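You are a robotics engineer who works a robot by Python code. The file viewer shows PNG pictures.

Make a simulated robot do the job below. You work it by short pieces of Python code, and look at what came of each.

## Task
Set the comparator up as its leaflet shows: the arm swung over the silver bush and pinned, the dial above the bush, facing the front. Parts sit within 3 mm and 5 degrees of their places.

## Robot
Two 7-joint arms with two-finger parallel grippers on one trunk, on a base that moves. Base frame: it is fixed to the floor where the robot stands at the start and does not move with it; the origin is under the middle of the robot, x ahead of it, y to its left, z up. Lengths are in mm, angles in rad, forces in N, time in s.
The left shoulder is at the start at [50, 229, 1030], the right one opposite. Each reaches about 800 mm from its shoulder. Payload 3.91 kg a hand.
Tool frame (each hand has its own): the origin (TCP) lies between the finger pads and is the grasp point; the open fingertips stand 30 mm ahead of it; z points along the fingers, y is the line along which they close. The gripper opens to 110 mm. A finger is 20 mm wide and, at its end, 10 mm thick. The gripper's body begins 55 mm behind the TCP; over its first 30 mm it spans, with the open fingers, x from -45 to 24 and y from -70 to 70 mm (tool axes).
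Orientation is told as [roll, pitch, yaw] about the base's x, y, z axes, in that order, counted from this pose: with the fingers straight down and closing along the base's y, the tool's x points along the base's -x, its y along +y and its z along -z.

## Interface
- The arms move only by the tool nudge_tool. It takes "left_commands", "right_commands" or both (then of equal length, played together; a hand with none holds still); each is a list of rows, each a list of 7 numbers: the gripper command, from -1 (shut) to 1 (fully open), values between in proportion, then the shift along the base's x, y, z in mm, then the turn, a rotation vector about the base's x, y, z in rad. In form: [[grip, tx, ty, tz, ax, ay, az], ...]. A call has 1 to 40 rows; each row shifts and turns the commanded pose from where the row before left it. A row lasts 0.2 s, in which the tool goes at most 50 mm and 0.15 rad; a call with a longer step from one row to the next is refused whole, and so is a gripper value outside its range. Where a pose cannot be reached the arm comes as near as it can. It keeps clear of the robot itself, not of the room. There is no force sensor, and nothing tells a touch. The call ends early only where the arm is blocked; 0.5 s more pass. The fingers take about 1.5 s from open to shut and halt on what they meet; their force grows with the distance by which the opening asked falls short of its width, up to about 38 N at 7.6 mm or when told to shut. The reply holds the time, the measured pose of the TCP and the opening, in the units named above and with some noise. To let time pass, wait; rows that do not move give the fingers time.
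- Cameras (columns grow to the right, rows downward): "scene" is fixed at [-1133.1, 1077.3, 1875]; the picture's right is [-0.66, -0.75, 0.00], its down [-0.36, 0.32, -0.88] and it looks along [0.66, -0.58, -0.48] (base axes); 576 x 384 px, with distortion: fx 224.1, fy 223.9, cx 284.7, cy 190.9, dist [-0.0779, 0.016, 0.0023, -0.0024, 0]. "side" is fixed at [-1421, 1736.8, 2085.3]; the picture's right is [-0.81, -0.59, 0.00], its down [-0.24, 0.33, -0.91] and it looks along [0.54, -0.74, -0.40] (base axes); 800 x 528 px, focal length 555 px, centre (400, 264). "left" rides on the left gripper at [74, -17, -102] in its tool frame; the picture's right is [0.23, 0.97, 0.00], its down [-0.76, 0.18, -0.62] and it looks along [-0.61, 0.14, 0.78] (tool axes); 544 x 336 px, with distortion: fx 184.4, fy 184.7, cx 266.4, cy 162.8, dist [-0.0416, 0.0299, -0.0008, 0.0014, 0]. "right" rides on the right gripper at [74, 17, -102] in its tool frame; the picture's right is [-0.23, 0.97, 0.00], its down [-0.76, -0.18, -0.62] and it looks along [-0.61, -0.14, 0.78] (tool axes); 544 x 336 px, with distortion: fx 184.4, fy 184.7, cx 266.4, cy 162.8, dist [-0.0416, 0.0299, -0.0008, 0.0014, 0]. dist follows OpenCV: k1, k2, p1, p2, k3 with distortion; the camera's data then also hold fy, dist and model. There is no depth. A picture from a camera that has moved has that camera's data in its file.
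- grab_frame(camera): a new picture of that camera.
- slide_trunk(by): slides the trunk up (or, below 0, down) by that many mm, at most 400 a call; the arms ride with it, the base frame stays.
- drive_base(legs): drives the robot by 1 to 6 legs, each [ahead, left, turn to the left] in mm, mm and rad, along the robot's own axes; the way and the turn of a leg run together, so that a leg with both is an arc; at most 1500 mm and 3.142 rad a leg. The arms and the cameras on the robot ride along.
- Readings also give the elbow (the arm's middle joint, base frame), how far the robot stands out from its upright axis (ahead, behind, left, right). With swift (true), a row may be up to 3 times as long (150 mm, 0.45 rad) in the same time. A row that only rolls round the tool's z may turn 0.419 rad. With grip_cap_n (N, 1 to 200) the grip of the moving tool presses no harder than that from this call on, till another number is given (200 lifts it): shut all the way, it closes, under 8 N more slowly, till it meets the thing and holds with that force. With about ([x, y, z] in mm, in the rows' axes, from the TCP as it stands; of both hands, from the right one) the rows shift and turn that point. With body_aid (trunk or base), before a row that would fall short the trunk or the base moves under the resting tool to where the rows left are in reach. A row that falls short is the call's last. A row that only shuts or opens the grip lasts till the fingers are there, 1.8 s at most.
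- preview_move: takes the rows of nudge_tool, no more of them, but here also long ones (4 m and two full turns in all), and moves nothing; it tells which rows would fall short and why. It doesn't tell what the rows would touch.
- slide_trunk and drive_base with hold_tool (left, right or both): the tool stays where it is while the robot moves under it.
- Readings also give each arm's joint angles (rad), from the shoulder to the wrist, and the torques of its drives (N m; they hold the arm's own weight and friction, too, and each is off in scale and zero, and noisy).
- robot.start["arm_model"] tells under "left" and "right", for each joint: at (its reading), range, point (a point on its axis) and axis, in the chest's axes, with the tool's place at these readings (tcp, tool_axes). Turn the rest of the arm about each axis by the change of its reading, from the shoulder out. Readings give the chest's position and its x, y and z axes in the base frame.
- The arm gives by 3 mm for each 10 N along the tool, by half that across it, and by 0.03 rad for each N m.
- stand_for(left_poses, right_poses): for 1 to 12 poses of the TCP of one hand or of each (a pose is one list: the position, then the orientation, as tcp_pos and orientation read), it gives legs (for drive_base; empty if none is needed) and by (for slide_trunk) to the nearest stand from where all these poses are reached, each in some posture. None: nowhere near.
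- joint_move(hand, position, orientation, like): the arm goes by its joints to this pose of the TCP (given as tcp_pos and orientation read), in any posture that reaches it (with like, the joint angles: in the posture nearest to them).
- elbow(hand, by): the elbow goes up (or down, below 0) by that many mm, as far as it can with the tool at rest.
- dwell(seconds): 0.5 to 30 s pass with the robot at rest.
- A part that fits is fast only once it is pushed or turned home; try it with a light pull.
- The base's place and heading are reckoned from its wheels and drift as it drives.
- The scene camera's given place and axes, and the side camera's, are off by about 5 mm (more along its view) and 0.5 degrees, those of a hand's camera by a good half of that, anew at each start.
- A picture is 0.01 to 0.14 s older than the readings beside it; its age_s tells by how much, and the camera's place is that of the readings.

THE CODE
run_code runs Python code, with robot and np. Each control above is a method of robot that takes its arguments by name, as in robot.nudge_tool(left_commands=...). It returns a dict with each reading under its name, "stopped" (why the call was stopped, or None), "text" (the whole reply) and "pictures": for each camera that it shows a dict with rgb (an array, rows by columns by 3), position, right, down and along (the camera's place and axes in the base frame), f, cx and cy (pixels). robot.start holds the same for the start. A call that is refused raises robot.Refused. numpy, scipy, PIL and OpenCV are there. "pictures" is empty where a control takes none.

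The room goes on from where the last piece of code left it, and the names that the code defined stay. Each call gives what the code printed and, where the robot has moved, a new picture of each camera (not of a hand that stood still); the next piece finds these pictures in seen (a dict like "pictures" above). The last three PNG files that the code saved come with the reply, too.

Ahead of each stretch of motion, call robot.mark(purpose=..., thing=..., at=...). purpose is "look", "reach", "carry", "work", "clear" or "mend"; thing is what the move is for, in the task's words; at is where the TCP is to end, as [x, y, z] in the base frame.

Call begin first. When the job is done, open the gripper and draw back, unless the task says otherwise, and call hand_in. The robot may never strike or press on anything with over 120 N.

Request:
begin()

```text
The code runs in /workdir/runs/start0.
time: 0.0
left_tcp_pos: [253.3, 366.6, 1232.6]
left_orientation: [0.0, -0.001, 0.001]
left_opening: 109.7
left_joint angles: [0.304, 2.522, 0.22, 1.552, 2.587, -2.011, 0.187]
left_joint torques: [2.95, 6.05, 2.38, -4.32, 0.01, -0.01, 0.0]
left_elbow: [-8.9, 402.5, 1278.8]
right_tcp_pos: [352.5, 2.4, 1239.7]
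right_orientation: [0.002, -0.001, -0.001]
right_opening: 109.9
right_joint angles: [2.555, 0.065, -1.686, 1.019, -0.661, 2.011, -2.028]
right_joint torques: [9.79, 2.88, 2.83, -4.27, 0.17, 0.08, -0.06]
right_elbow: [224.4, -232.1, 1284.9]
trunk travel left (down, up): [-250.0, 253.0]
robot x, y, heading: [0.9, -3.2, -0.0]
stands out: [398.0, 295.0, 471.0, 295.0]
chest position: [-0.2, -0.5, 1030.0]
chest axes: [[1.0, 0.0, 0.0], [0.0, 1.0, 0.0], [0.0, 0.0, 1.0]]
at 0 s; pictures: scene, right, left, side
```

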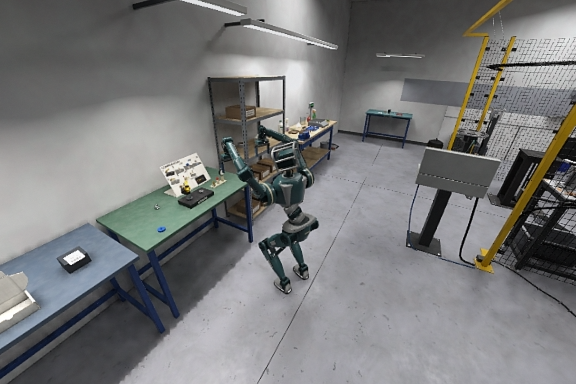

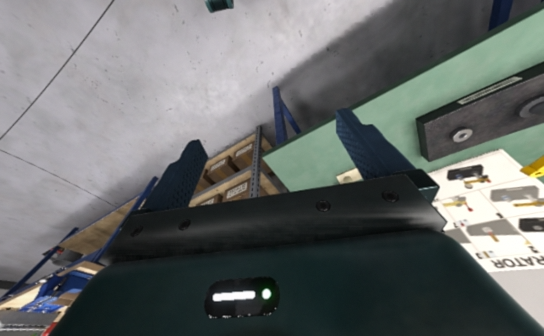

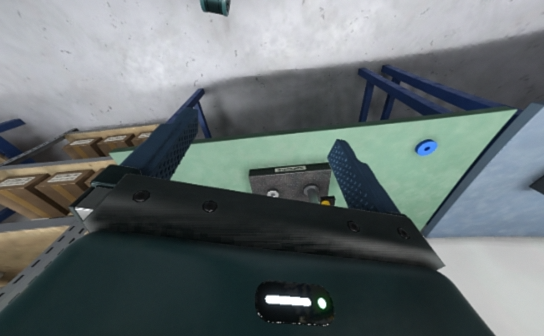

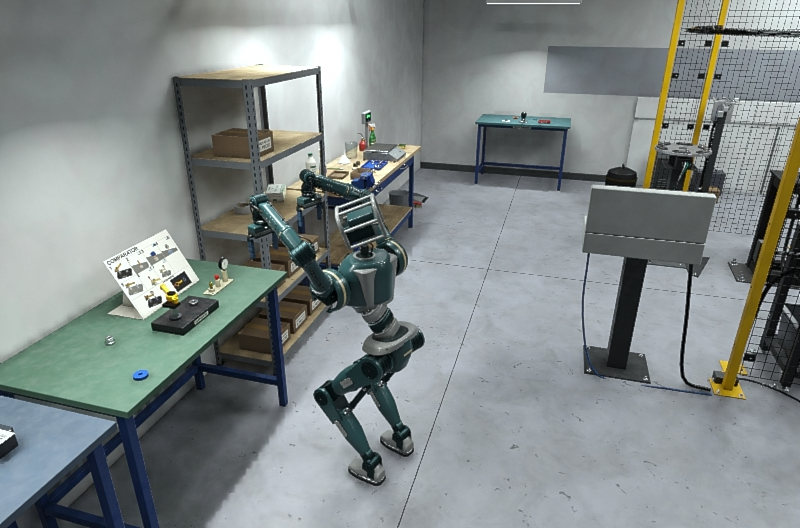

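```python
from PIL import Image
import cv2, os
print(os.getcwd())
print(robot.start.keys())
P=robot.start['pictures']
for k,v in P.items(): print(k,{a:b for a,b in v.items() if a!='rgb'})
def crop(pic,box,s,name):
    im=Image.fromarray(pic['rgb']).crop(box)
    im=im.resize((im.width*s,im.height*s),Image.BICUBIC); im.save(name)
crop(P['side'],(80,215,260,395),6,'a.png')
crop(P['right'],(330,40,544,290),5,'b.png')
crop(P['scene'],(140,140,240,240),9,'c.png')
print(robot.start['arm_model'])
```

```text
/workdir/runs/start0
dict_keys(['stopped', 'text', 'time', 'left_tcp_pos', 'left_orientation', 'left_opening', 'left_joint angles', 'left_joint torques', 'left_elbow', 'right_tcp_pos', 'right_orientation', 'right_opening', 'right_joint angles', 'right_joint torques', 'right_elbow', 'trunk travel left (down, up)', 'robot x, y, heading', 'stands out', 'chest position', 'chest axes', 'pictures', 'arm_model'])
scene {'position': array([-1133.1,  1077.3,  1875. ]), 'right': array([-0.6617, -0.7498,  0.    ]), 'down': array([-0.3612,  0.3188, -0.8763]), 'along': array([ 0.657 , -0.5798, -0.4818]), 'f': 224.1, 'cx': 284.7, 'cy': 190.9, 'fy': 223.9, 'dist': array([-0.0779,  0.016 ,  0.0023, -0.0024,  0.    ]), 'model': 'radial', 'age_s': 0.079}
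right {'position': array([ 279.1,   21.1, 1342. ]), 'right': array([0.2289, 0.9735, 0.0018]), 'down': array([ 0.7616, -0.1801,  0.6226]), 'along': array([ 0.6064, -0.1411, -0.7826]), 'f': 184.4, 'cx': 266.4, 'cy': 162.8, 'fy': 184.7, 'dist': array([-0.0416,  0.0299, -0.0008,  0.0014,  0.    ]), 'model': 'radial', 'age_s': 0.094}
left {'position': array([ 179.9,  350.1, 1335.4]), 'right': array([-0.2307,  0.973 , -0.0028]), 'down': array([0.7593, 0.1818, 0.6248]), 'along': array([ 0.6085,  0.142 , -0.7808]), 'f': 184.4, 'cx': 266.4, 'cy': 162.8, 'fy': 184.7, 'dist': array([-0.0416,  0.0299, -0.0008,  0.0014,  0.    ]), 'model': 'radial', 'age_s': 0.076}
side {'position': array([-1421. ,  1736.8,  2085.3]), 'right': array([-0.8074, -0.59  ,  0.    ]), 'down': array([-0.2384,  0.3262, -0.9148]), 'along': array([ 0.5398, -0.7386, -0.404 ]), 'f': 554.8, 'cx': 400.0, 'cy': 264.0, 'age_s': 0.074}
{'left': {'at': [0.30369, 2.522, 0.21904, 1.55107, 2.58675, -2.0101, 0.18623], 'range': [[-1.15192, 2.96706], [-0.40143, 2.56563], [-2.56563, 2.56563], [0.03491, 2.51327], [-2.86234, 2.86234], [-2.00713, 2.00713], [-3.00197, 3.00197]], 'point': [[50.0, 164.6, 0.0], [50.0, 229.0, 0.0], [27.4, 283.0, 72.3], [-7.6, 405.5, 249.1], [72.5, 401.3, 305.5], [253.8, 367.5, 392.7], [253.9, 367.5, 337.7]], 'axis': [[0.0, -1.0, 0.0], [0.9542, 0.0, 0.2991], [0.2435, -0.5806, -0.7769], [0.3769, 0.7947, -0.4758], [-0.8887, 0.1655, -0.4275], [-0.1828, -0.9831, -0.0005], [-0.0025, 0.0, 1.0]], 'slides': [False, False, False, False, False, False, False], 'tcp': [254.3, 367.5, 202.7], 'tool_axes': [[-1.0, -0.0023, -0.0025], [-0.0023, 1.0, 0.0], [0.0025, 0.0, -1.0]]}, 'right': {'at': [2.55481, 0.0644, -1.68512, 1.01927, -0.66165, 2.00992, -2.0279], 'range': [[-1.15192, 2.96706], [-0.40143, 2.56563], [-2.56563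, 2.56563], [0.03491, 2.51327], [-2.86234, 2.86234], [-2.00713, 2.00713], [-3.00197, 3.00197]], 'point': [[50.0, -164.6, 0.0], [50.0, -229.0, 0.0], [101.4, -235.0, 77.3], [223.9, -229.1, 257.4], [270.4, -162.8, 312.7], [352.1, 2.6, 399.8], [352.1, 2.7, 344.8]], 'axis': [[0.0, -1.0, 0.0], [0.8327, 0.0, -0.5537], [0.5525, -0.0644, 0.831], [-0.8232, 0.1139, 0.5562], [0.4007, 0.8107, 0.427], [-0.8966, 0.4428, 0.0007], [0.0002, 0.0021, -1.0]], 'slides': [False, False, False, False, False, False, False], 'tcp': [352.2, 3.0, 209.8], 'tool_axes': [[-1.0, 0.0016, -0.0002], [0.0016, 1.0, 0.0021], [0.0002, 0.0021, -1.0]]}}
at 0 s; pictures: a.png, b.png, c.png
```

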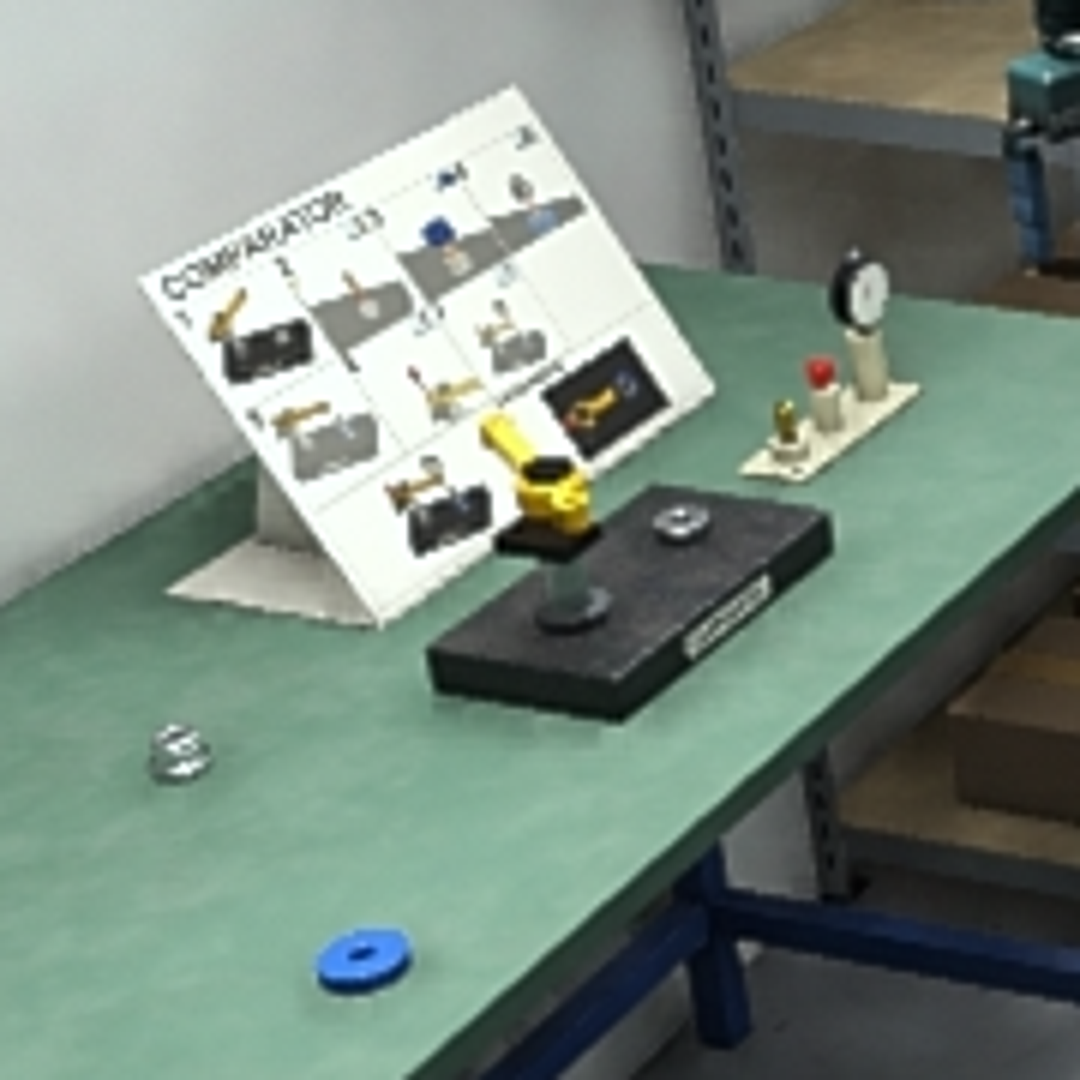

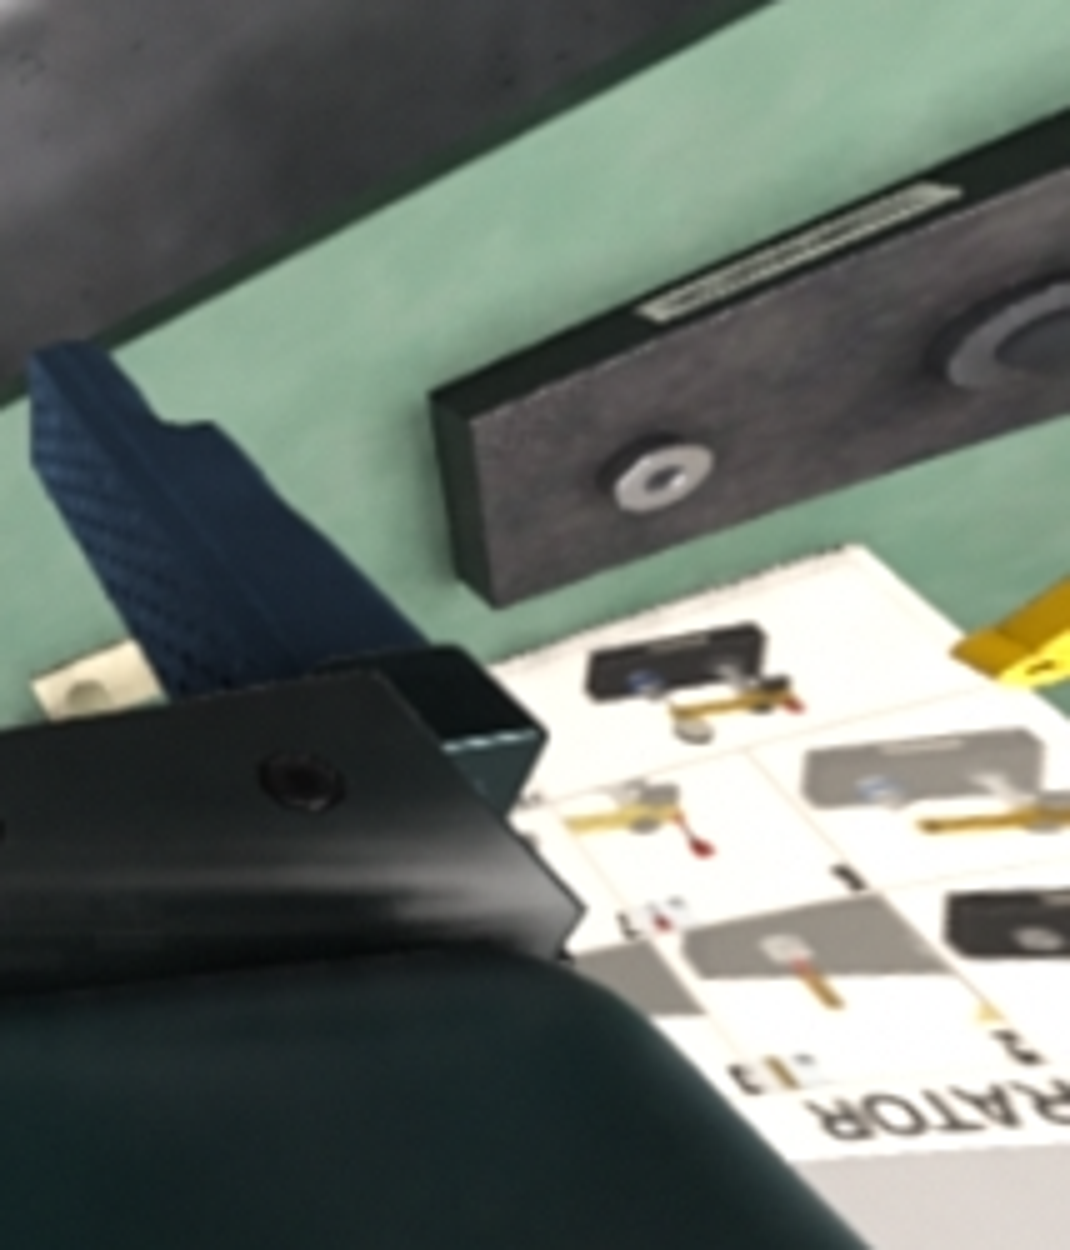

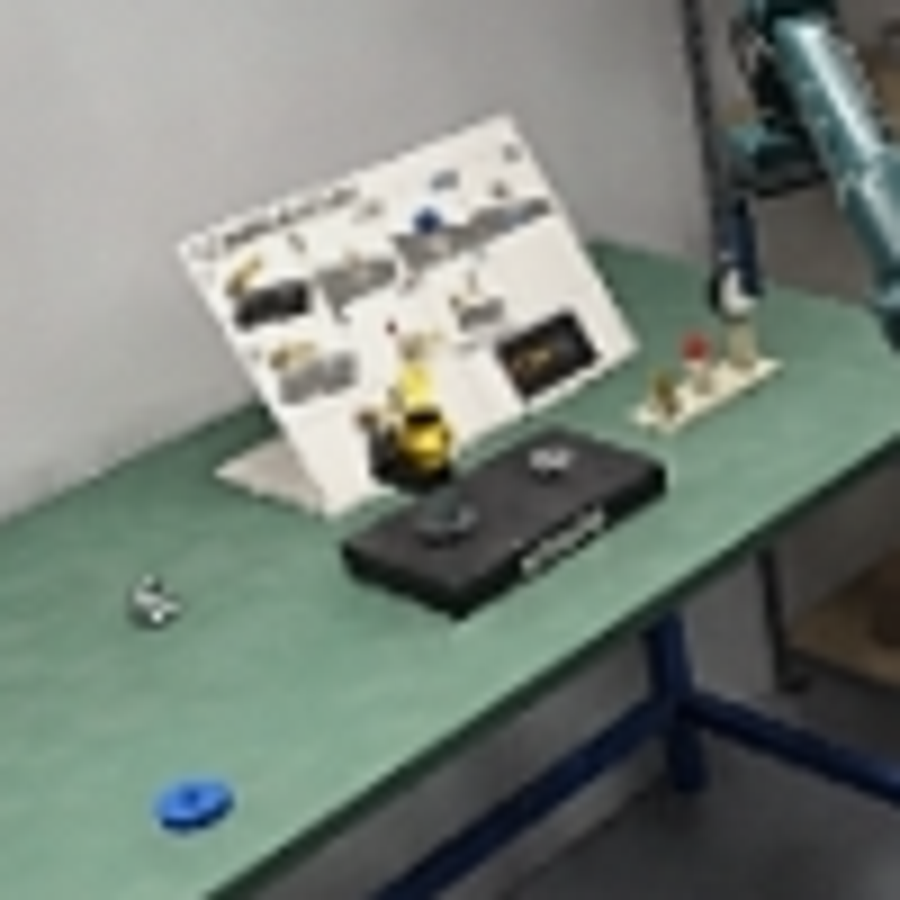

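```python
from scipy.spatial.transform import Rotation as Rot
from scipy.optimize import least_squares
np.set_printoptions(precision=3,suppress=True,linewidth=150)
def Kd(p):
    K=np.array([[p['f'],0,p['cx']],[0,p.get('fy',p['f']),p['cy']],[0,0,1.]])
    return K,np.array(p.get('dist',np.zeros(5)),float)
def Rc(p):
    M=np.array([p['right'],p['down'],p['along']],float)
    U,S,Vt=np.linalg.svd(M); return U@Vt
def ray(p,uv):
    K,d=Kd(p)
    n=cv2.undistortPointsIter(np.array([[uv]],float),K,d,None,None,(3,100,1e-9))[0,0]
    v=Rc(p).T@np.array([n[0],n[1],1]); return np.array(p['position'],float),v/np.linalg.norm(v)
def proj(p,X):
    K,d=Kd(p); X=np.atleast_2d(np.array(X,float))
    c=(X-p['position'])@Rc(p).T
    return cv2.projectPoints(c,np.zeros(3),np.zeros(3),K,d)[0][:,0].squeeze()
def onz(p,uv,z):
    o,v=ray(p,uv); return o+v*(z-o[2])/v[2]
def tri(obs):
    A=np.zeros((3,3));b=np.zeros(3)
    for p,uv in obs:
        o,v=ray(p,uv); M=np.eye(3)-np.outer(v,v); A+=M;b+=M@o
    X=np.linalg.solve(A,b)
    return X,[np.round(proj(p,X)-uv,1) for p,uv in obs]
def S(x,y): return (80+x/6-.5,215+y/6-.5)
def C(x,y): return (140+x/9-.5,140+y/9-.5)
def Rr(x,y): return (330+x/5-.5,40+y/5-.5)
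s,c,r,l=P['side'],P['scene'],P['right'],P['left']
print('bush seat',tri([(s,S(682,517)),(c,C(550,458)),(r,Rr(663,478)),(l,(272.5,193))]))
print('blue',tri([(s,S(364,954)),(c,C(193,800)),(l,(427,147.5))]))
print('silver',tri([(s,S(180,745)),(c,C(152,600))]))
print('base front right top',tri([(s,S(832,515)),(c,C(665,470)),(r,Rr(472,420))]))
print('base back right top',tri([(s,S(652,486)),(c,C(555,425)),(r,Rr(497,607))]))
print('base front left top',tri([(s,S(615,685)),(c,C(450,590)),(l,(332,169))]))
print('leaf bl',tri([(s,S(383,627)),(c,C(330,515)),(r,Rr(860,545))]))
print('leaf tl',tri([(s,S(137,280)),(c,C(178,243))]))
print('leaf tr',tri([(s,S(515,85)),(c,C(505,115))]))
print('leaf br',tri([(s,S(716,388)),(c,C(638,347))]))
print('dial',tri([(s,S(862,293)),(c,C(733,292))]))
print('pin',tri([(s,S(821,372)),(c,C(696,348))]))
print('peg',tri([(s,S(785,410)),(c,C(665,382))]))
print('hub',tri([(s,S(548,468)),(c,C(422,418))]))
print('arm tip',tri([(s,S(497,420)),(r,Rr(1040,665))]))
crop(P['left'],(230,130,450,230),5,'a.png')
```

```text
bush seat (array([650.446, 484.698, 913.761]), [array([1. , 0.7]), array([1.4, 1.6]), array([3.4, 2.5]), array([0.8, 4.2])])
blue (array([381.127, 911.234, 874.187]), [array([0.6, 0. ]), array([1.3, 1.3]), array([2. , 4.4])])
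silver (array([685.105, 864.269, 899.901]), [array([-0.5, -1.6]), array([0.2, 0.8])])
base front right top (array([603.571, 392.389, 894.18 ]), [array([-0. ,  0.1]), array([0.8, 0.8]), array([3. , 2.8])])
base back right top (array([751.14 , 445.661, 898.773]), [array([ 0.6, -0.3]), array([0.7, 1.4]), array([3.3, 4. ])])
base front left top (array([509.14 , 645.494, 899.087]), [array([-0. , -0.5]), array([1.2, 1.2]), array([1.4, 3.6])])
leaf bl (array([777.346, 669.917, 866.514]), [array([-0.9, -0.4]), array([1.4, 1.4]), array([4.7, 3.3])])
leaf tl (array([ 907.146,  723.772, 1139.487]), [array([-0.3, -1.9]), array([0.1, 0.9])])
leaf tr (array([1014.16 ,  351.418, 1153.454]), [array([-0.2, -1.4]), array([0. , 0.7])])
leaf br (array([892.864, 292.861, 893.709]), [array([-0.4, -1.8]), array([0.1, 0.9])])
dial (array([762.976, 228.457, 988.52 ]), [array([-0.3, -1.2]), array([0.1, 0.6])])
pin (array([755.246, 282.846, 940.559]), [array([-0.4, -1.4]), array([0.1, 0.7])])
peg (array([745.064, 327.207, 922.401]), [array([-0.2, -0.7]), array([0.1, 0.4])])
hub (array([ 590.578,  620.363, 1038.417]), [array([-0.4, -1.4]), array([0.1, 0.7])])
arm tip (array([ 721.595,  576.573, 1008.449]), [array([0.8, 1.2]), array([2.8, 2.5])])
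at 0 s; pictures: a.png
```

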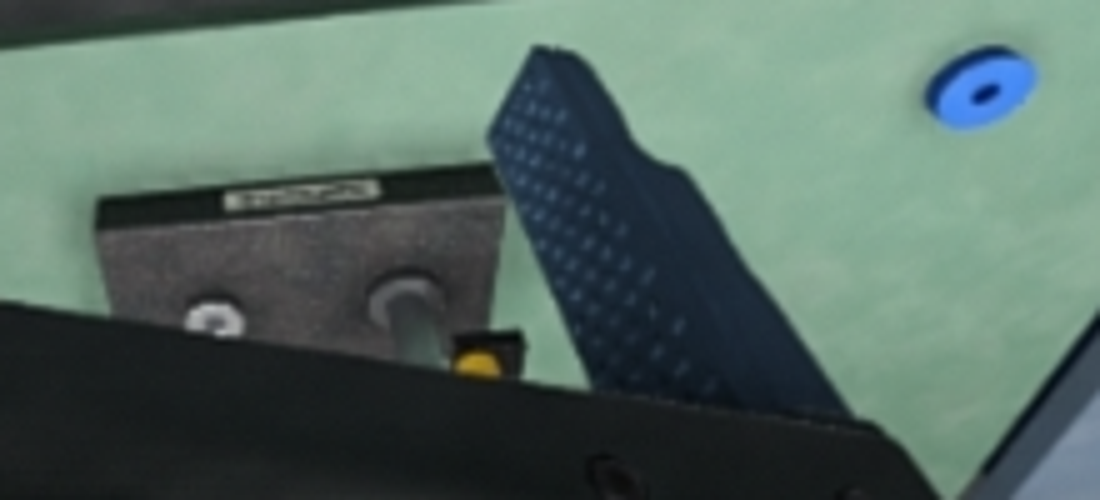

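```python
def grab(cam,n=6):
    ps=[]
    for i in range(n):
        q=robot.grab_frame(camera=cam)
        ps.append(q['pictures'][cam])
    p=dict(ps[-1]); p['rgb']=np.clip(np.mean([a['rgb'].astype(float) for a in ps],0)+.5,0,255).astype(np.uint8)
    for k in ('position','right','down','along'): p[k]=np.mean([a[k] for a in ps],0)
    return p
s0=grab('side',8); r0=grab('right',6); l0=grab('left',6); c0=grab('scene',6)
src=np.float32([S(137,280),S(515,85),S(716,388),S(383,627)])
H=cv2.getPerspectiveTransform(src,np.float32([[0,0],[1200,0],[1200,930],[0,930]]))
Image.fromarray(cv2.warpPerspective(s0['rgb'],H,(1200,930),flags=cv2.INTER_CUBIC)).save('a.png')
for p,uv in [(l0,(519,109)),(l0,(110,152)),(r0,(262,156)),(r0,(486,40)),(l0,(300,133))]:
    print(onz(p,uv,865))
print(tri([(l0,(110,152)),(r0,(262,156))]))
print(tri([(l0,(272.5,193.5)),(r0,Rr(663,478))]))
print(tri([(l0,(230+97/5-.5,130+232/5-.5)),(r0,Rr(472,420))]))
print(tri([(l0,(230+99/5-.5,130+201/5-.5)),(r0,Rr(431,396))]))
crop(s0,(230,150,460,500),3,'b.png')
```

```text
[ 223.086 1027.709  865.   ]
[620.223 -59.075 865.   ]
[618.329 -72.29  865.   ]
[431.631 466.443 865.   ]
[416.491 504.799 865.   ]
(array([635.325, -75.713, 845.332]), [array([-0.1, -0.8]), array([0.3, 0.7])])
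(array([645.115, 480.928, 904.755]), [array([0. , 0.5]), array([-0.4, -0.6])])
(array([597.769, 388.296, 886.331]), [array([0. , 0.1]), array([-0.1, -0.1])])
(array([598.734, 387.342, 853.875]), [array([0., 0.]), array([-0., -0.])])
at 0 s; pictures: a.png, b.png
```

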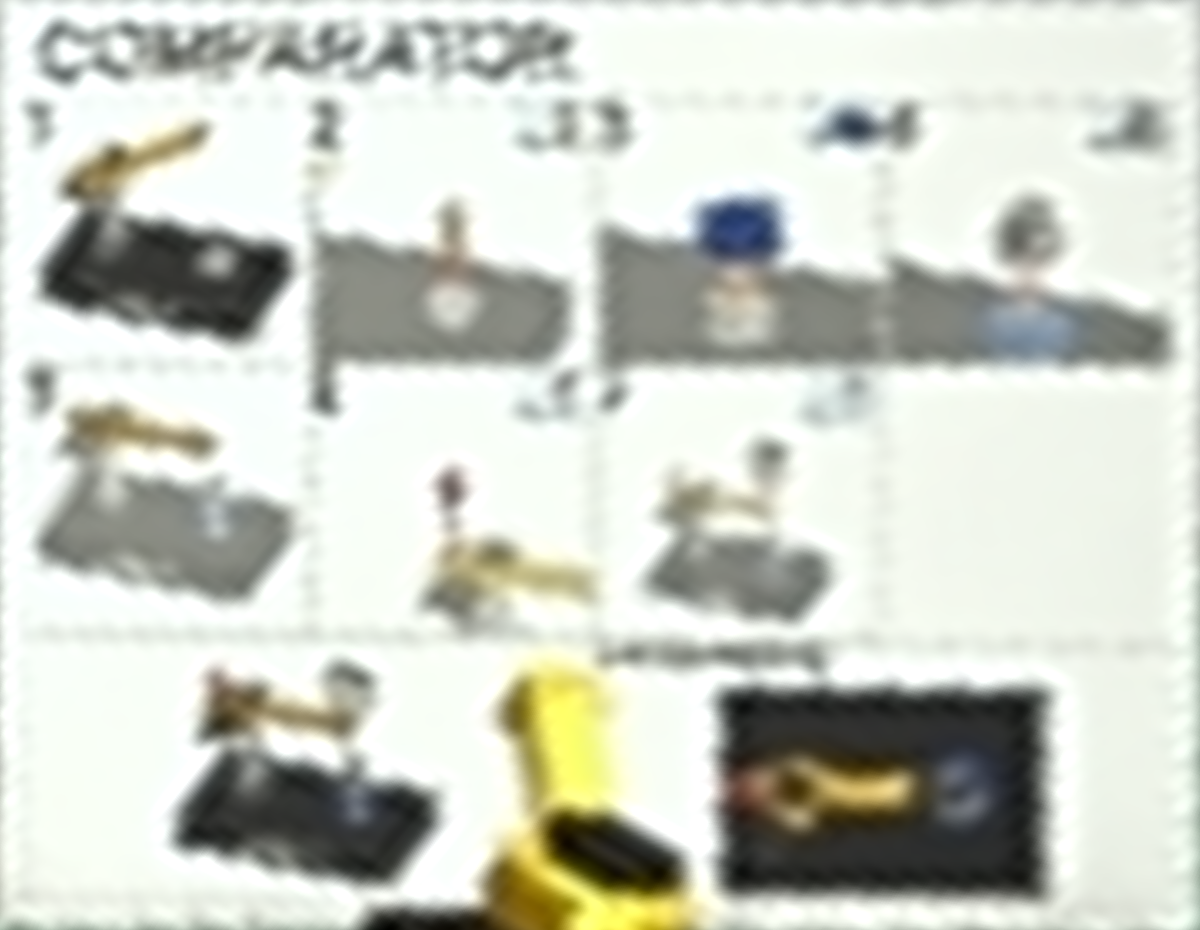

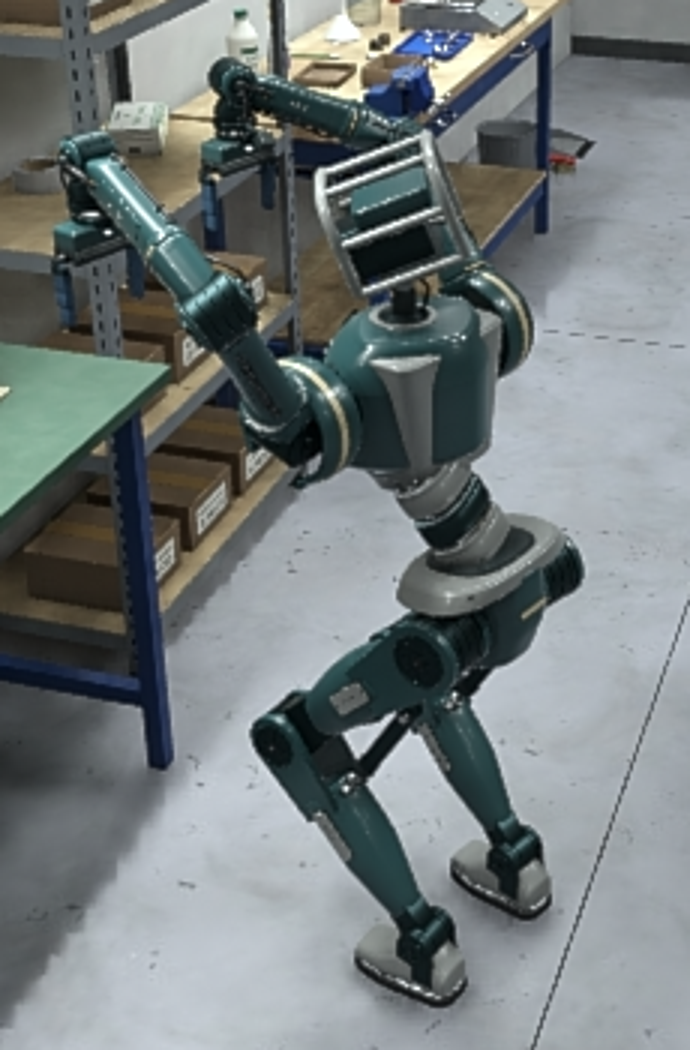

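```python
th=np.radians(19.8)
U=np.array([np.cos(th),np.sin(th),0]);V=np.array([-np.sin(th),np.cos(th),0]);Z=np.array([0,0,1.])
def T(u,v,z): return U*u+V*v+Z*z
def uvz(X): return np.array([X@U,X@V,X[2]])
def show(q):
    for k in ('stopped','time','left_tcp_pos','left_orientation','left_opening','left_joint angles','right_tcp_pos','right_orientation','right_opening','right_joint angles','robot x, y, heading','chest position','stands out','trunk travel left (down, up)'):
        if k in q: print(k,q[k])
goal=T(325,300,0)
robot.mark(purpose='reach',thing='brass peg of the comparator',at=list(T(805,52,930)))
q=robot.slide_trunk(by=200,hold_tool='both'); show(q)
x0,y0,h0=q['robot x, y, heading']
dth=th-h0
d=Rot.from_rotvec([0,0,-h0-dth/2]).apply(goal-np.array([x0,y0,0]))*(dth/2)/np.sin(dth/2)
print(d)
q=robot.drive_base(legs=[[float(d[0]),float(d[1]),float(dth)]]); show(q); print(q['text'])
```

```text
stopped None
time 3.5
left_tcp_pos [253.3, 366.6, 1232.1]
left_orientation [0.0, -0.001, 0.001]
left_opening 109.7
left_joint angles [0.513, 2.26, -0.131, 2.197, 2.321, -1.567, 0.398]
right_tcp_pos [352.8, 2.9, 1239.5]
right_orientation [0.002, -0.001, -0.001]
right_opening 109.9
right_joint angles [2.368, 0.244, -1.815, 1.714, -0.808, 1.47, -1.81]
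robot x, y, heading [0.9, -3.2, -0.0]
chest position [-0.4, -0.1, 1229.8]
stands out [397.0, 295.0, 543.0, 342.0]
trunk travel left (down, up) [-450.0, 53.0]
[269.585 356.488   0.   ]
stopped None
time 7.2
left_tcp_pos [309.6, 825.3, 1233.8]
left_orientation [0.0, -0.003, 0.359]
left_opening 109.7
left_joint angles [0.513, 2.26, -0.129, 2.196, 2.323, -1.569, 0.398]
right_tcp_pos [528.1, 518.0, 1240.1]
right_orientation [0.001, 0.0, 0.354]
right_opening 109.9
right_joint angles [2.37, 0.244, -1.815, 1.712, -0.806, 1.471, -1.812]
robot x, y, heading [197.8, 393.6, 0.353]
chest position [199.8, 393.1, 1229.2]
stands out [397.0, 295.0, 542.0, 343.0]
trunk travel left (down, up) [-449.0, 54.0]
time: 7.2
left_tcp_pos: [309.6, 825.3, 1233.8]
left_orientation: [0.0, -0.003, 0.359]
left_opening: 109.7
left_joint angles: [0.513, 2.26, -0.129, 2.196, 2.323, -1.569, 0.398]
left_joint torques: [2.18, 7.21, 3.15, -3.91, -0.01, 0.03, 0.04]
left_elbow: [10.4, 822.1, 1409.2]
right_tcp_pos: [528.1, 518.0, 1240.1]
right_orientation: [0.001, 0.0, 0.354]
right_opening: 109.9
right_joint angles: [2.37, 0.244, -1.815, 1.712, -0.806, 1.471, -1.812]
right_joint torques: [10.86, 1.7, 4.26, -4.07, 0.16, 0.0, -0.06]
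right_elbow: [547.5, 219.5, 1445.4]
trunk travel left (down, up): [-449.0, 54.0]
robot x, y, heading: [197.8, 393.6, 0.353]
stands out: [397.0, 295.0, 542.0, 343.0]
chest position: [199.8, 393.1, 1229.2]
chest axes: [[0.9374, 0.3484, 0.0001], [-0.3484, 0.9374, 0.0004], [0.0, -0.0004, 1.0]]
at 7 s; pictures: scene, right, left, side
```

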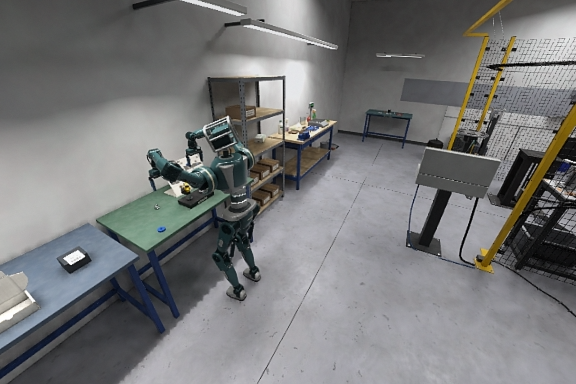

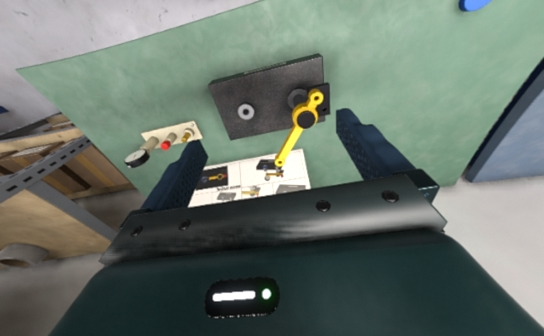

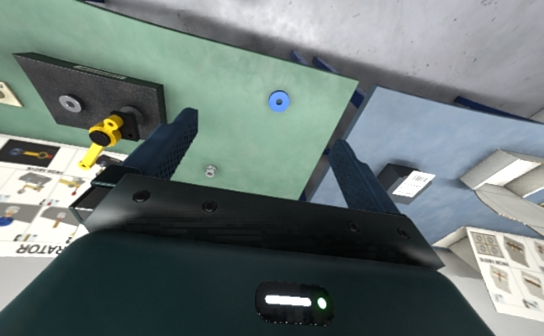

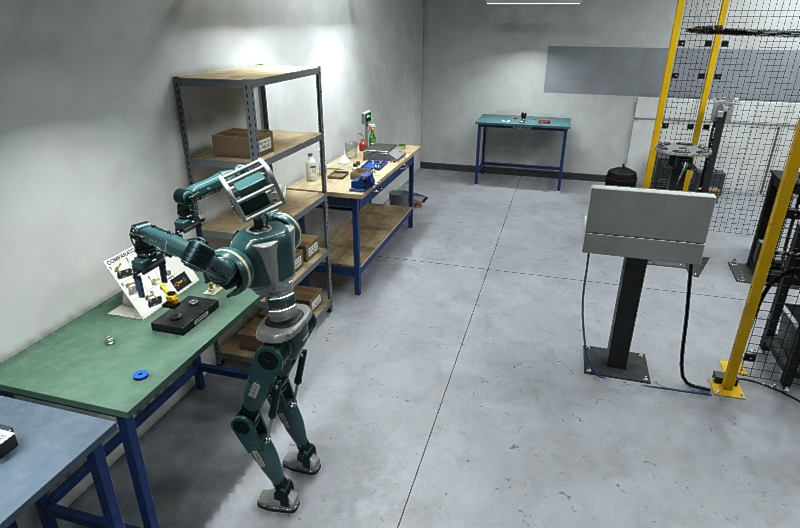

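```python
r1=grab('right',6); l1=grab('left',6)
def zoom(pic,box,s,name,rot=False,pts=None,grid=10):
    from PIL import ImageDraw
    im=Image.fromarray(pic['rgb']).crop(box)
    im=im.resize((im.width*s,im.height*s),Image.BICUBIC)
    d=ImageDraw.Draw(im)
    if pts is not None:
        for u,v in np.atleast_2d(pts):
            x=(u-box[0]+.5)*s;y=(v-box[1]+.5)*s
            d.ellipse([x-1.5,y-1.5,x+1.5,y+1.5],fill=(255,0,255))
    if rot: im=im.rotate(180)
    elif grid:
        for u in range((box[0]//grid+1)*grid,box[2],grid):
            x=(u-box[0]+.5)*s; d.line([x,0,x,6],fill=(255,0,0)); d.text((x+2,6),str(u),fill=(255,0,0))
        for v in range((box[1]//grid+1)*grid,box[3],grid):
            y=(v-box[1]+.5)*s; d.line([0,y,6,y],fill=(255,0,0)); d.text((8,y-5),str(v),fill=(255,0,0))
    im.save(name)
zoom(r1,(110,45,350,215),6,'a.png')
zoom(l1,(0,45,170,265),6,'b.png')
zoom(l1,(190,75,310,195),8,'c.png')
```

```text
at 7 s; pictures: a.png, b.png, c.png
```

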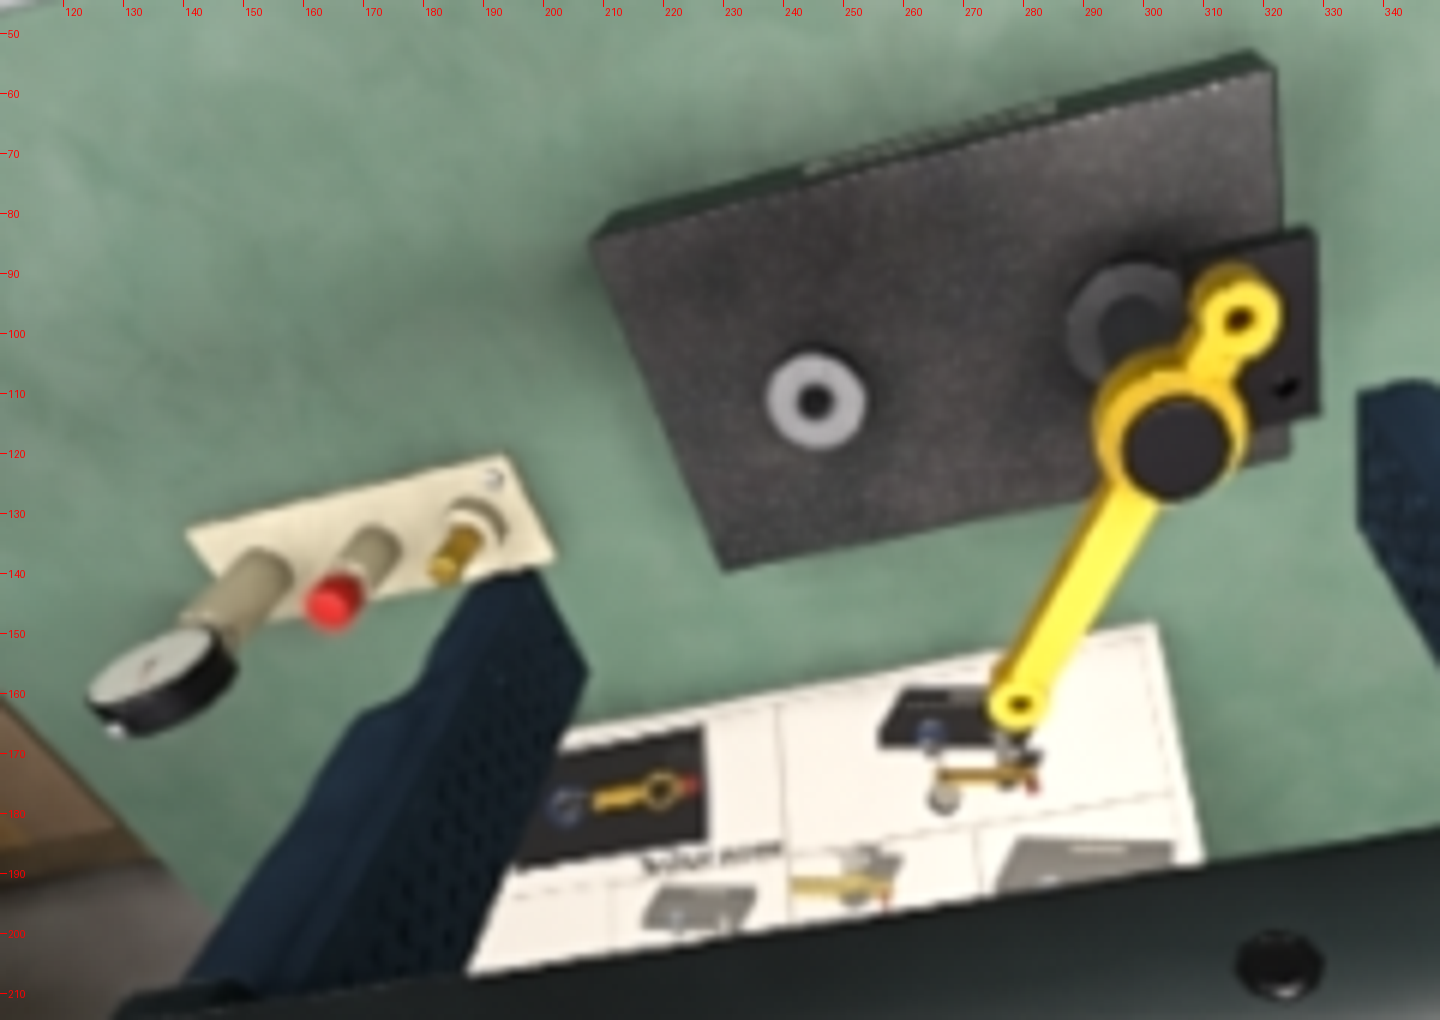

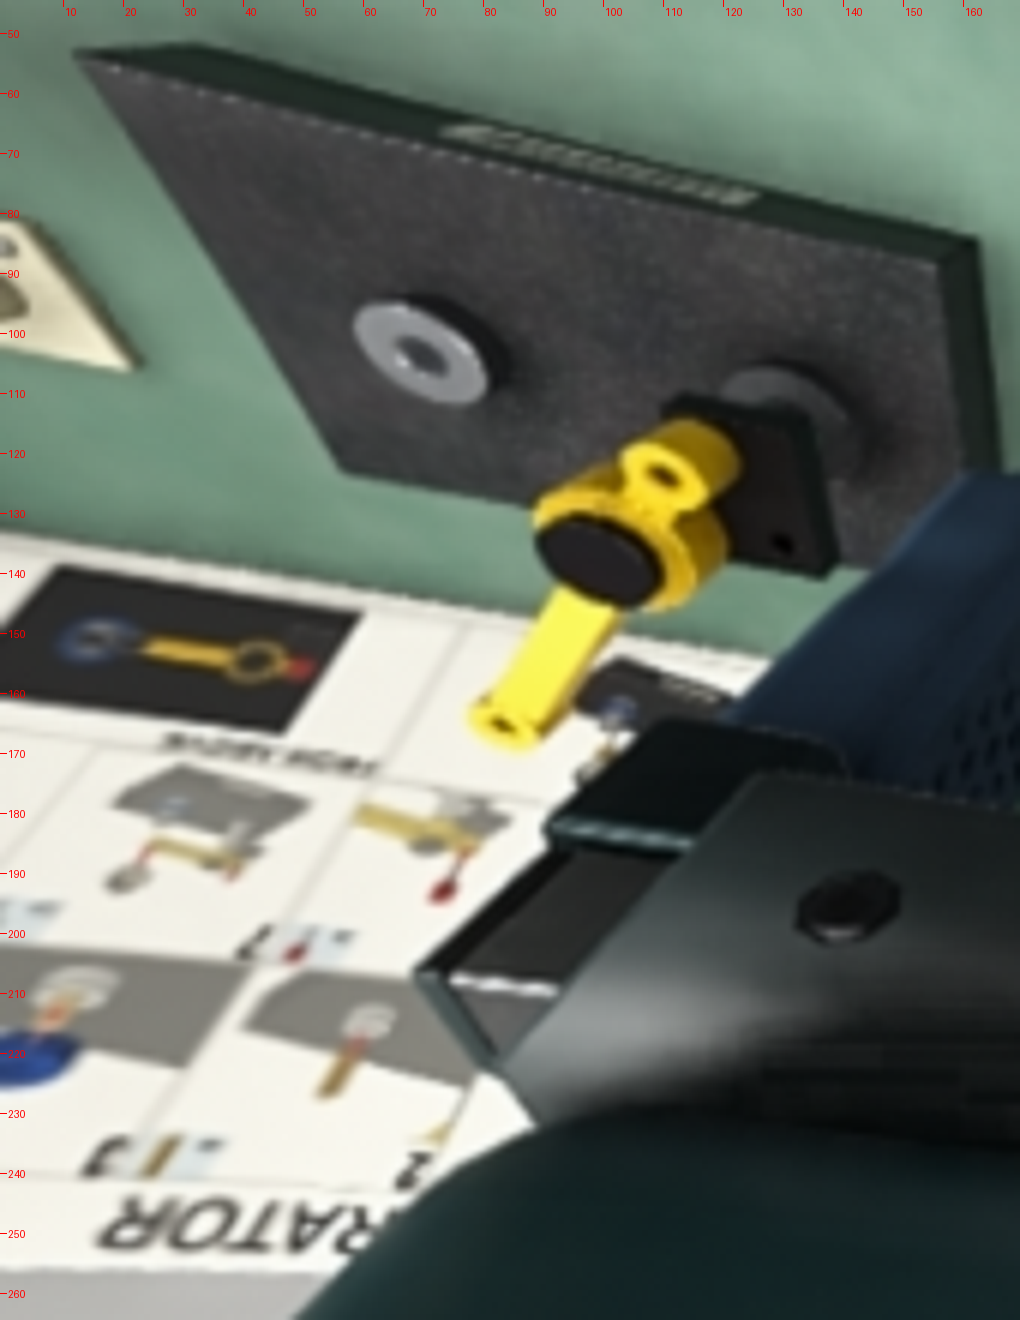

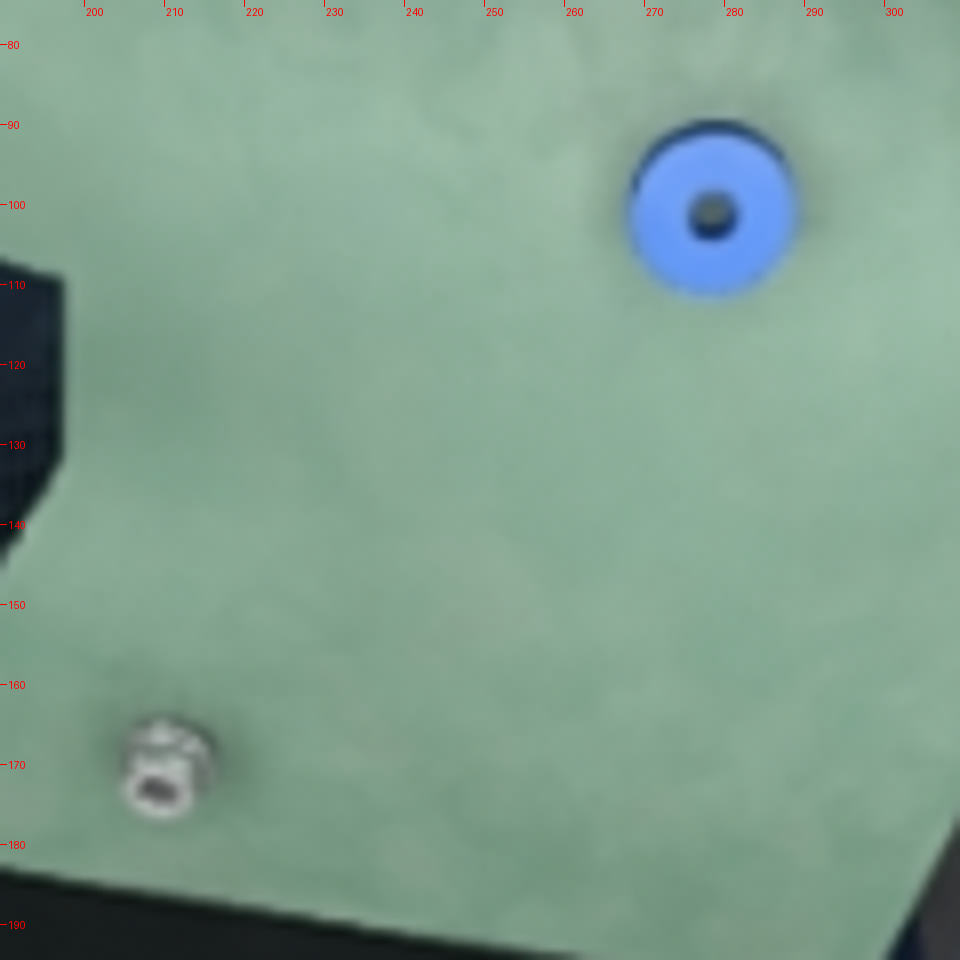

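```python
def zp(box,s): return lambda x,y:(box[0]+x/s-.5,box[1]+y/s-.5)
A=zp((110,45),6);B=zp((0,45),6);Cc=zp((190,75),8)
for n,a,b in [('seat',(816,401),(421,353)),('FR',(588,241),(74,54)),('FL',(1275,68),(938,265)),('BR',(724,573),(342,470)),('FLbot',(1255,49),(978,238)),('FRbot',(613,213),(198,43)),
   ('tail eye',(1240,318),(663,475)),('lock hole',(1286,387),(783,543)),('cap',(1177,447),(600,560)),('tip eye',(1019,705),(503,724)),('rack BL',(556,557),(135,372)),('plate corner',(1321,413),(825,579)),('leaf dark corner',(706,724),(364,612))]:
    X,e=tri([(r1,A(*a)),(l1,B(*b))]); print(n,uvz(X),e)
print('blue',uvz(onz(l1,Cc(713,215),862)), uvz(onz(r1,(474,0),862)))
print('silver',uvz(onz(l1,Cc(158,790),880)),uvz(onz(l1,Cc(168,755),855)))
for n,a,z in [('peg top',(444,569),915),('peg sock',(470,525),875),('peg sock b',(480,520),858),('pin top',(331,605),940),('pin sock b',(375,552),858),('dial sock b',(263,575),858),('dial top',(115,731),1020),('rack',(188,531),858),('rack',(505,455),858),('rack',(556,557),858)]:
    print(n,uvz(onz(r1,A(*a),z)))
```

```text
seat [768.899 235.922 905.929] [array([0.2, 0.4]), array([-0.2, -0.4])]
FR [691.858 164.265 890.187] [array([0.4, 0.6]), array([-0.9, -1. ])]
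FL [690.281 430.317 888.63 ] [array([0.1, 0.2]), array([-0.1, -0.2])]
BR [848.172 164.735 888.802] [array([0.1, 0.3]), array([-0.1, -0.3])]
FLbot [689.117 431.008 854.507] [array([0.1, 0.3]), array([-0.1, -0.3])]
FRbot [690.349 166.663 855.788] [array([0.3, 0.5]), array([-0.6, -0.7])]
tail eye [ 733.603  390.384 1004.433] [array([0.2, 0.4]), array([-0.1, -0.4])]
lock hole [769.085 408.429 982.509] [array([0.1, 0.2]), array([-0. , -0.2])]
cap [ 768.283  366.574 1012.158] [array([0.2, 0.4]), array([-0.1, -0.4])]
tip eye [ 868.712  297.308 1002.498] [array([0.1, 0.3]), array([-0. , -0.3])]
rack BL [839.261  73.706 857.219] [array([0.5, 0.8]), array([-0.8, -1.1])]
plate corner [782.033 420.325 981.868] [array([0.2, 0.4]), array([-0.1, -0.4])]
leaf dark corner [951.751 114.158 866.843] [array([0.3, 0.5]), array([-0.2, -0.6])]
blue [660.717 726.718 862.   ] [671.7   719.938 862.   ]
silver [942.289 567.127 880.   ] [945.011 565.565 855.   ]
peg top [802.4    50.945 915.   ]
peg sock [801.929  49.591 875.   ]
peg sock b [807.877  45.775 858.   ]
pin top [795.887   9.458 940.   ]
pin sock b [812.424 -15.13  858.   ]
dial sock b [811.539 -79.242 858.   ]
dial top [ 789.498  -41.355 1020.   ]
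rack [ 780.2  -101.08  858.  ]
rack [778.689  73.803 858.   ]
rack [835.989  73.693 858.   ]
at 7 s; pictures: none, as the robot has not moved
```

```python
R0=Rot.from_matrix(np.diag([-1.,1,-1]))
last=dict(q)
def ori(yaw=0,pitch=0,roll=0):
    # table frame: yaw about z; pitch>0 tilts fingers forward (away from the robot); roll>0 tilts fingers to the left
    return Rot.from_rotvec([0,0,th+np.radians(yaw)])*Rot.from_rotvec([0,-np.radians(pitch),0])*Rot.from_rotvec([np.radians(roll),0,0])
def cur(h,q=None):
    q=q or last
    return np.array(q[h+'_tcp_pos'],float),Rot.from_euler('xyz',q[h+'_orientation'])
def G(mm): return float(np.clip(mm/55.-1,-1,1))
grip={'left':1.,'right':1.}
def plan(h,wps,vmax=42,wmax=0.125,n=None,start=None,blend=True):
    p,R=start or cur(h); g=grip[h]
    pts=[(p,R,g)]
    for w in wps:
        pts.append((np.array(w[0],float) if w[0] is not None else pts[-1][0], w[1] if len(w)>1 and w[1] is not None else pts[-1][1], G(w[2]) if len(w)>2 and w[2] is not None else pts[-1][2]))
    L=[max(np.linalg.norm(b[0]-a[0])/vmax,(b[1]*a[1].inv()).magnitude()/wmax,1e-3) for a,b in zip(pts,pts[1:])]
    cum=np.r_[0,np.cumsum(L)]
    N=n or int(np.ceil(cum[-1]))+2
    w=np.minimum(1,np.minimum(np.arange(1,N+1),np.arange(N,0,-1))/2.5) ; s=np.cumsum(w)/w.sum()*cum[-1]
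    rows=[];pp,RR=p,R
    for t in s:
        i=min(np.searchsorted(cum,t,side='right')-1,len(L)-1); f=min(1,(t-cum[i])/L[i]); a,b=pts[i],pts[i+1]
        pn=a[0]+(b[0]-a[0])*f; Rn=Rot.from_rotvec((b[1]*a[1].inv()).as_rotvec()*f)*a[1]; gn=a[2]+(b[2]-a[2])*f
        rows.append([float(np.clip(gn,-1,1)),*map(float,pn-pp),*map(float,(Rn*RR.inv()).as_rotvec())]); pp,RR=pn,Rn
    return rows
def st(h,q=None):
    q=q or last
    p,R=cur(h,q); e=(Rot.from_rotvec([0,0,-th])*R).as_euler('xyz',degrees=True)
    print(h,'t',q['time'],'uvz',np.round(uvz(p),1),'rpy(table)',np.round(e,2),'open',q[h+'_opening'],'stopped',q['stopped'],'\n   q',q[h+'_joint angles'],'tau',q[h+'_joint torques'])
def run(left=None,right=None,**kw):
    global last
    a={}
    if left and right:
        n=max(len(left),len(right))
        left=left+[[left[-1][0],0,0,0,0,0,0]]*(n-len(left)); right=right+[[right[-1][0],0,0,0,0,0,0]]*(n-len(right))
    if left: a['left_commands']=left
    if right: a['right_commands']=right
    q=robot.nudge_tool(**a,**kw); last=dict(q)
    if left: grip['left']=left[-1][0]; st('left')
    if right: grip['right']=right[-1][0]; st('right')
    if q['stopped']: print(q['text'])
    return q
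def prev(left=None,right=None):
    a={}
    if left: a['left_commands']=left
    if right: a['right_commands']=right
    print(robot.preview_move(**a)['text'])
st('left');st('right')
rows=plan('right',[(T(925,83,1092),ori(0,36))])
print(len(rows)); prev(right=rows)
```

```text
left t 7.2 uvz [ 570.9  671.6 1233.8] rpy(table) [ 0.   -0.17  0.77] open 109.7 stopped None 
   q [0.513, 2.26, -0.129, 2.196, 2.323, -1.569, 0.398] tau [2.18, 7.21, 3.15, -3.91, -0.01, 0.03, 0.04]
right t 7.2 uvz [ 672.3  308.5 1240.1] rpy(table) [0.06 0.   0.48] open 109.9 stopped None 
   q [2.37, 0.244, -1.815, 1.712, -0.806, 1.471, -1.812] tau [10.86, 1.7, 4.26, -4.07, 0.16, 0.0, -0.06]
11
every row is in reach
at 7 s; pictures: scene, side
```

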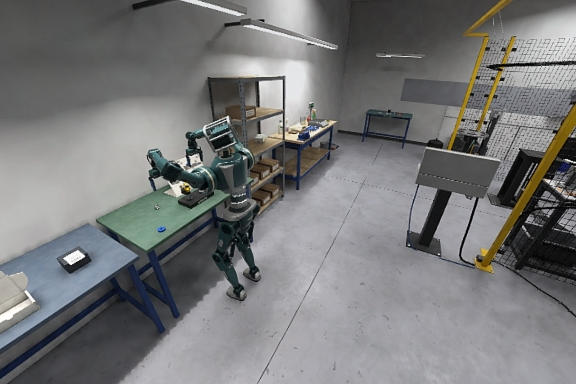

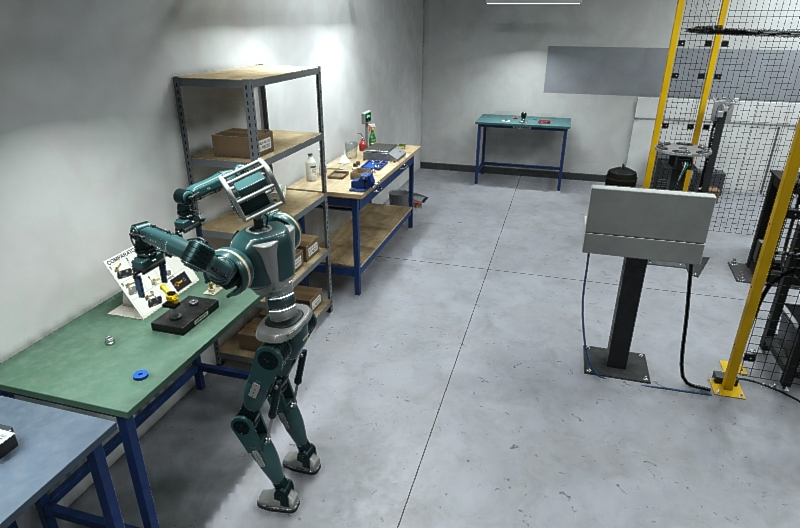

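```python
robot.mark(purpose='look',thing='leaflet',at=list(T(925,83,1092)))
run(right=rows)
r2=grab('right',8)
def rect(p,name,s=3.2):
    # leaflet plane
    bl=T(940,357,855);br=T(940,-37,855);tl=T(1085,357,1125)
    W=int(420*s);Hh=int(330*s)
    ex=(br-bl)/np.linalg.norm(br-bl);ey=(tl-bl)/np.linalg.norm(tl-bl)
    xx,yy=np.meshgrid(np.arange(W)/s-10,320-np.arange(Hh)/s)
    X=bl+xx[...,None]*ex+yy[...,None]*ey
    uv=proj(p,X.reshape(-1,3)).reshape(Hh,W,2).astype(np.float32)
    Image.fromarray(cv2.remap(p['rgb'],uv[...,0],uv[...,1],cv2.INTER_CUBIC)).save(name)
rect(r2,'a.png')
zoom(r2,(170,90,370,230),7,'b.png',rot=True)
```

```text
right t 9.8 uvz [ 927.2   84.7 1090.1] rpy(table) [  0.34 -35.92   0.02] open 109.9 stopped None 
   q [2.04, 0.696, -2.19, 1.656, -1.801, 0.874, -2.053] tau [14.27, -2.31, 5.81, -2.41, -0.28, -0.18, 0.0]
at 10 s; pictures: scene, right, side, a.png, b.png
```

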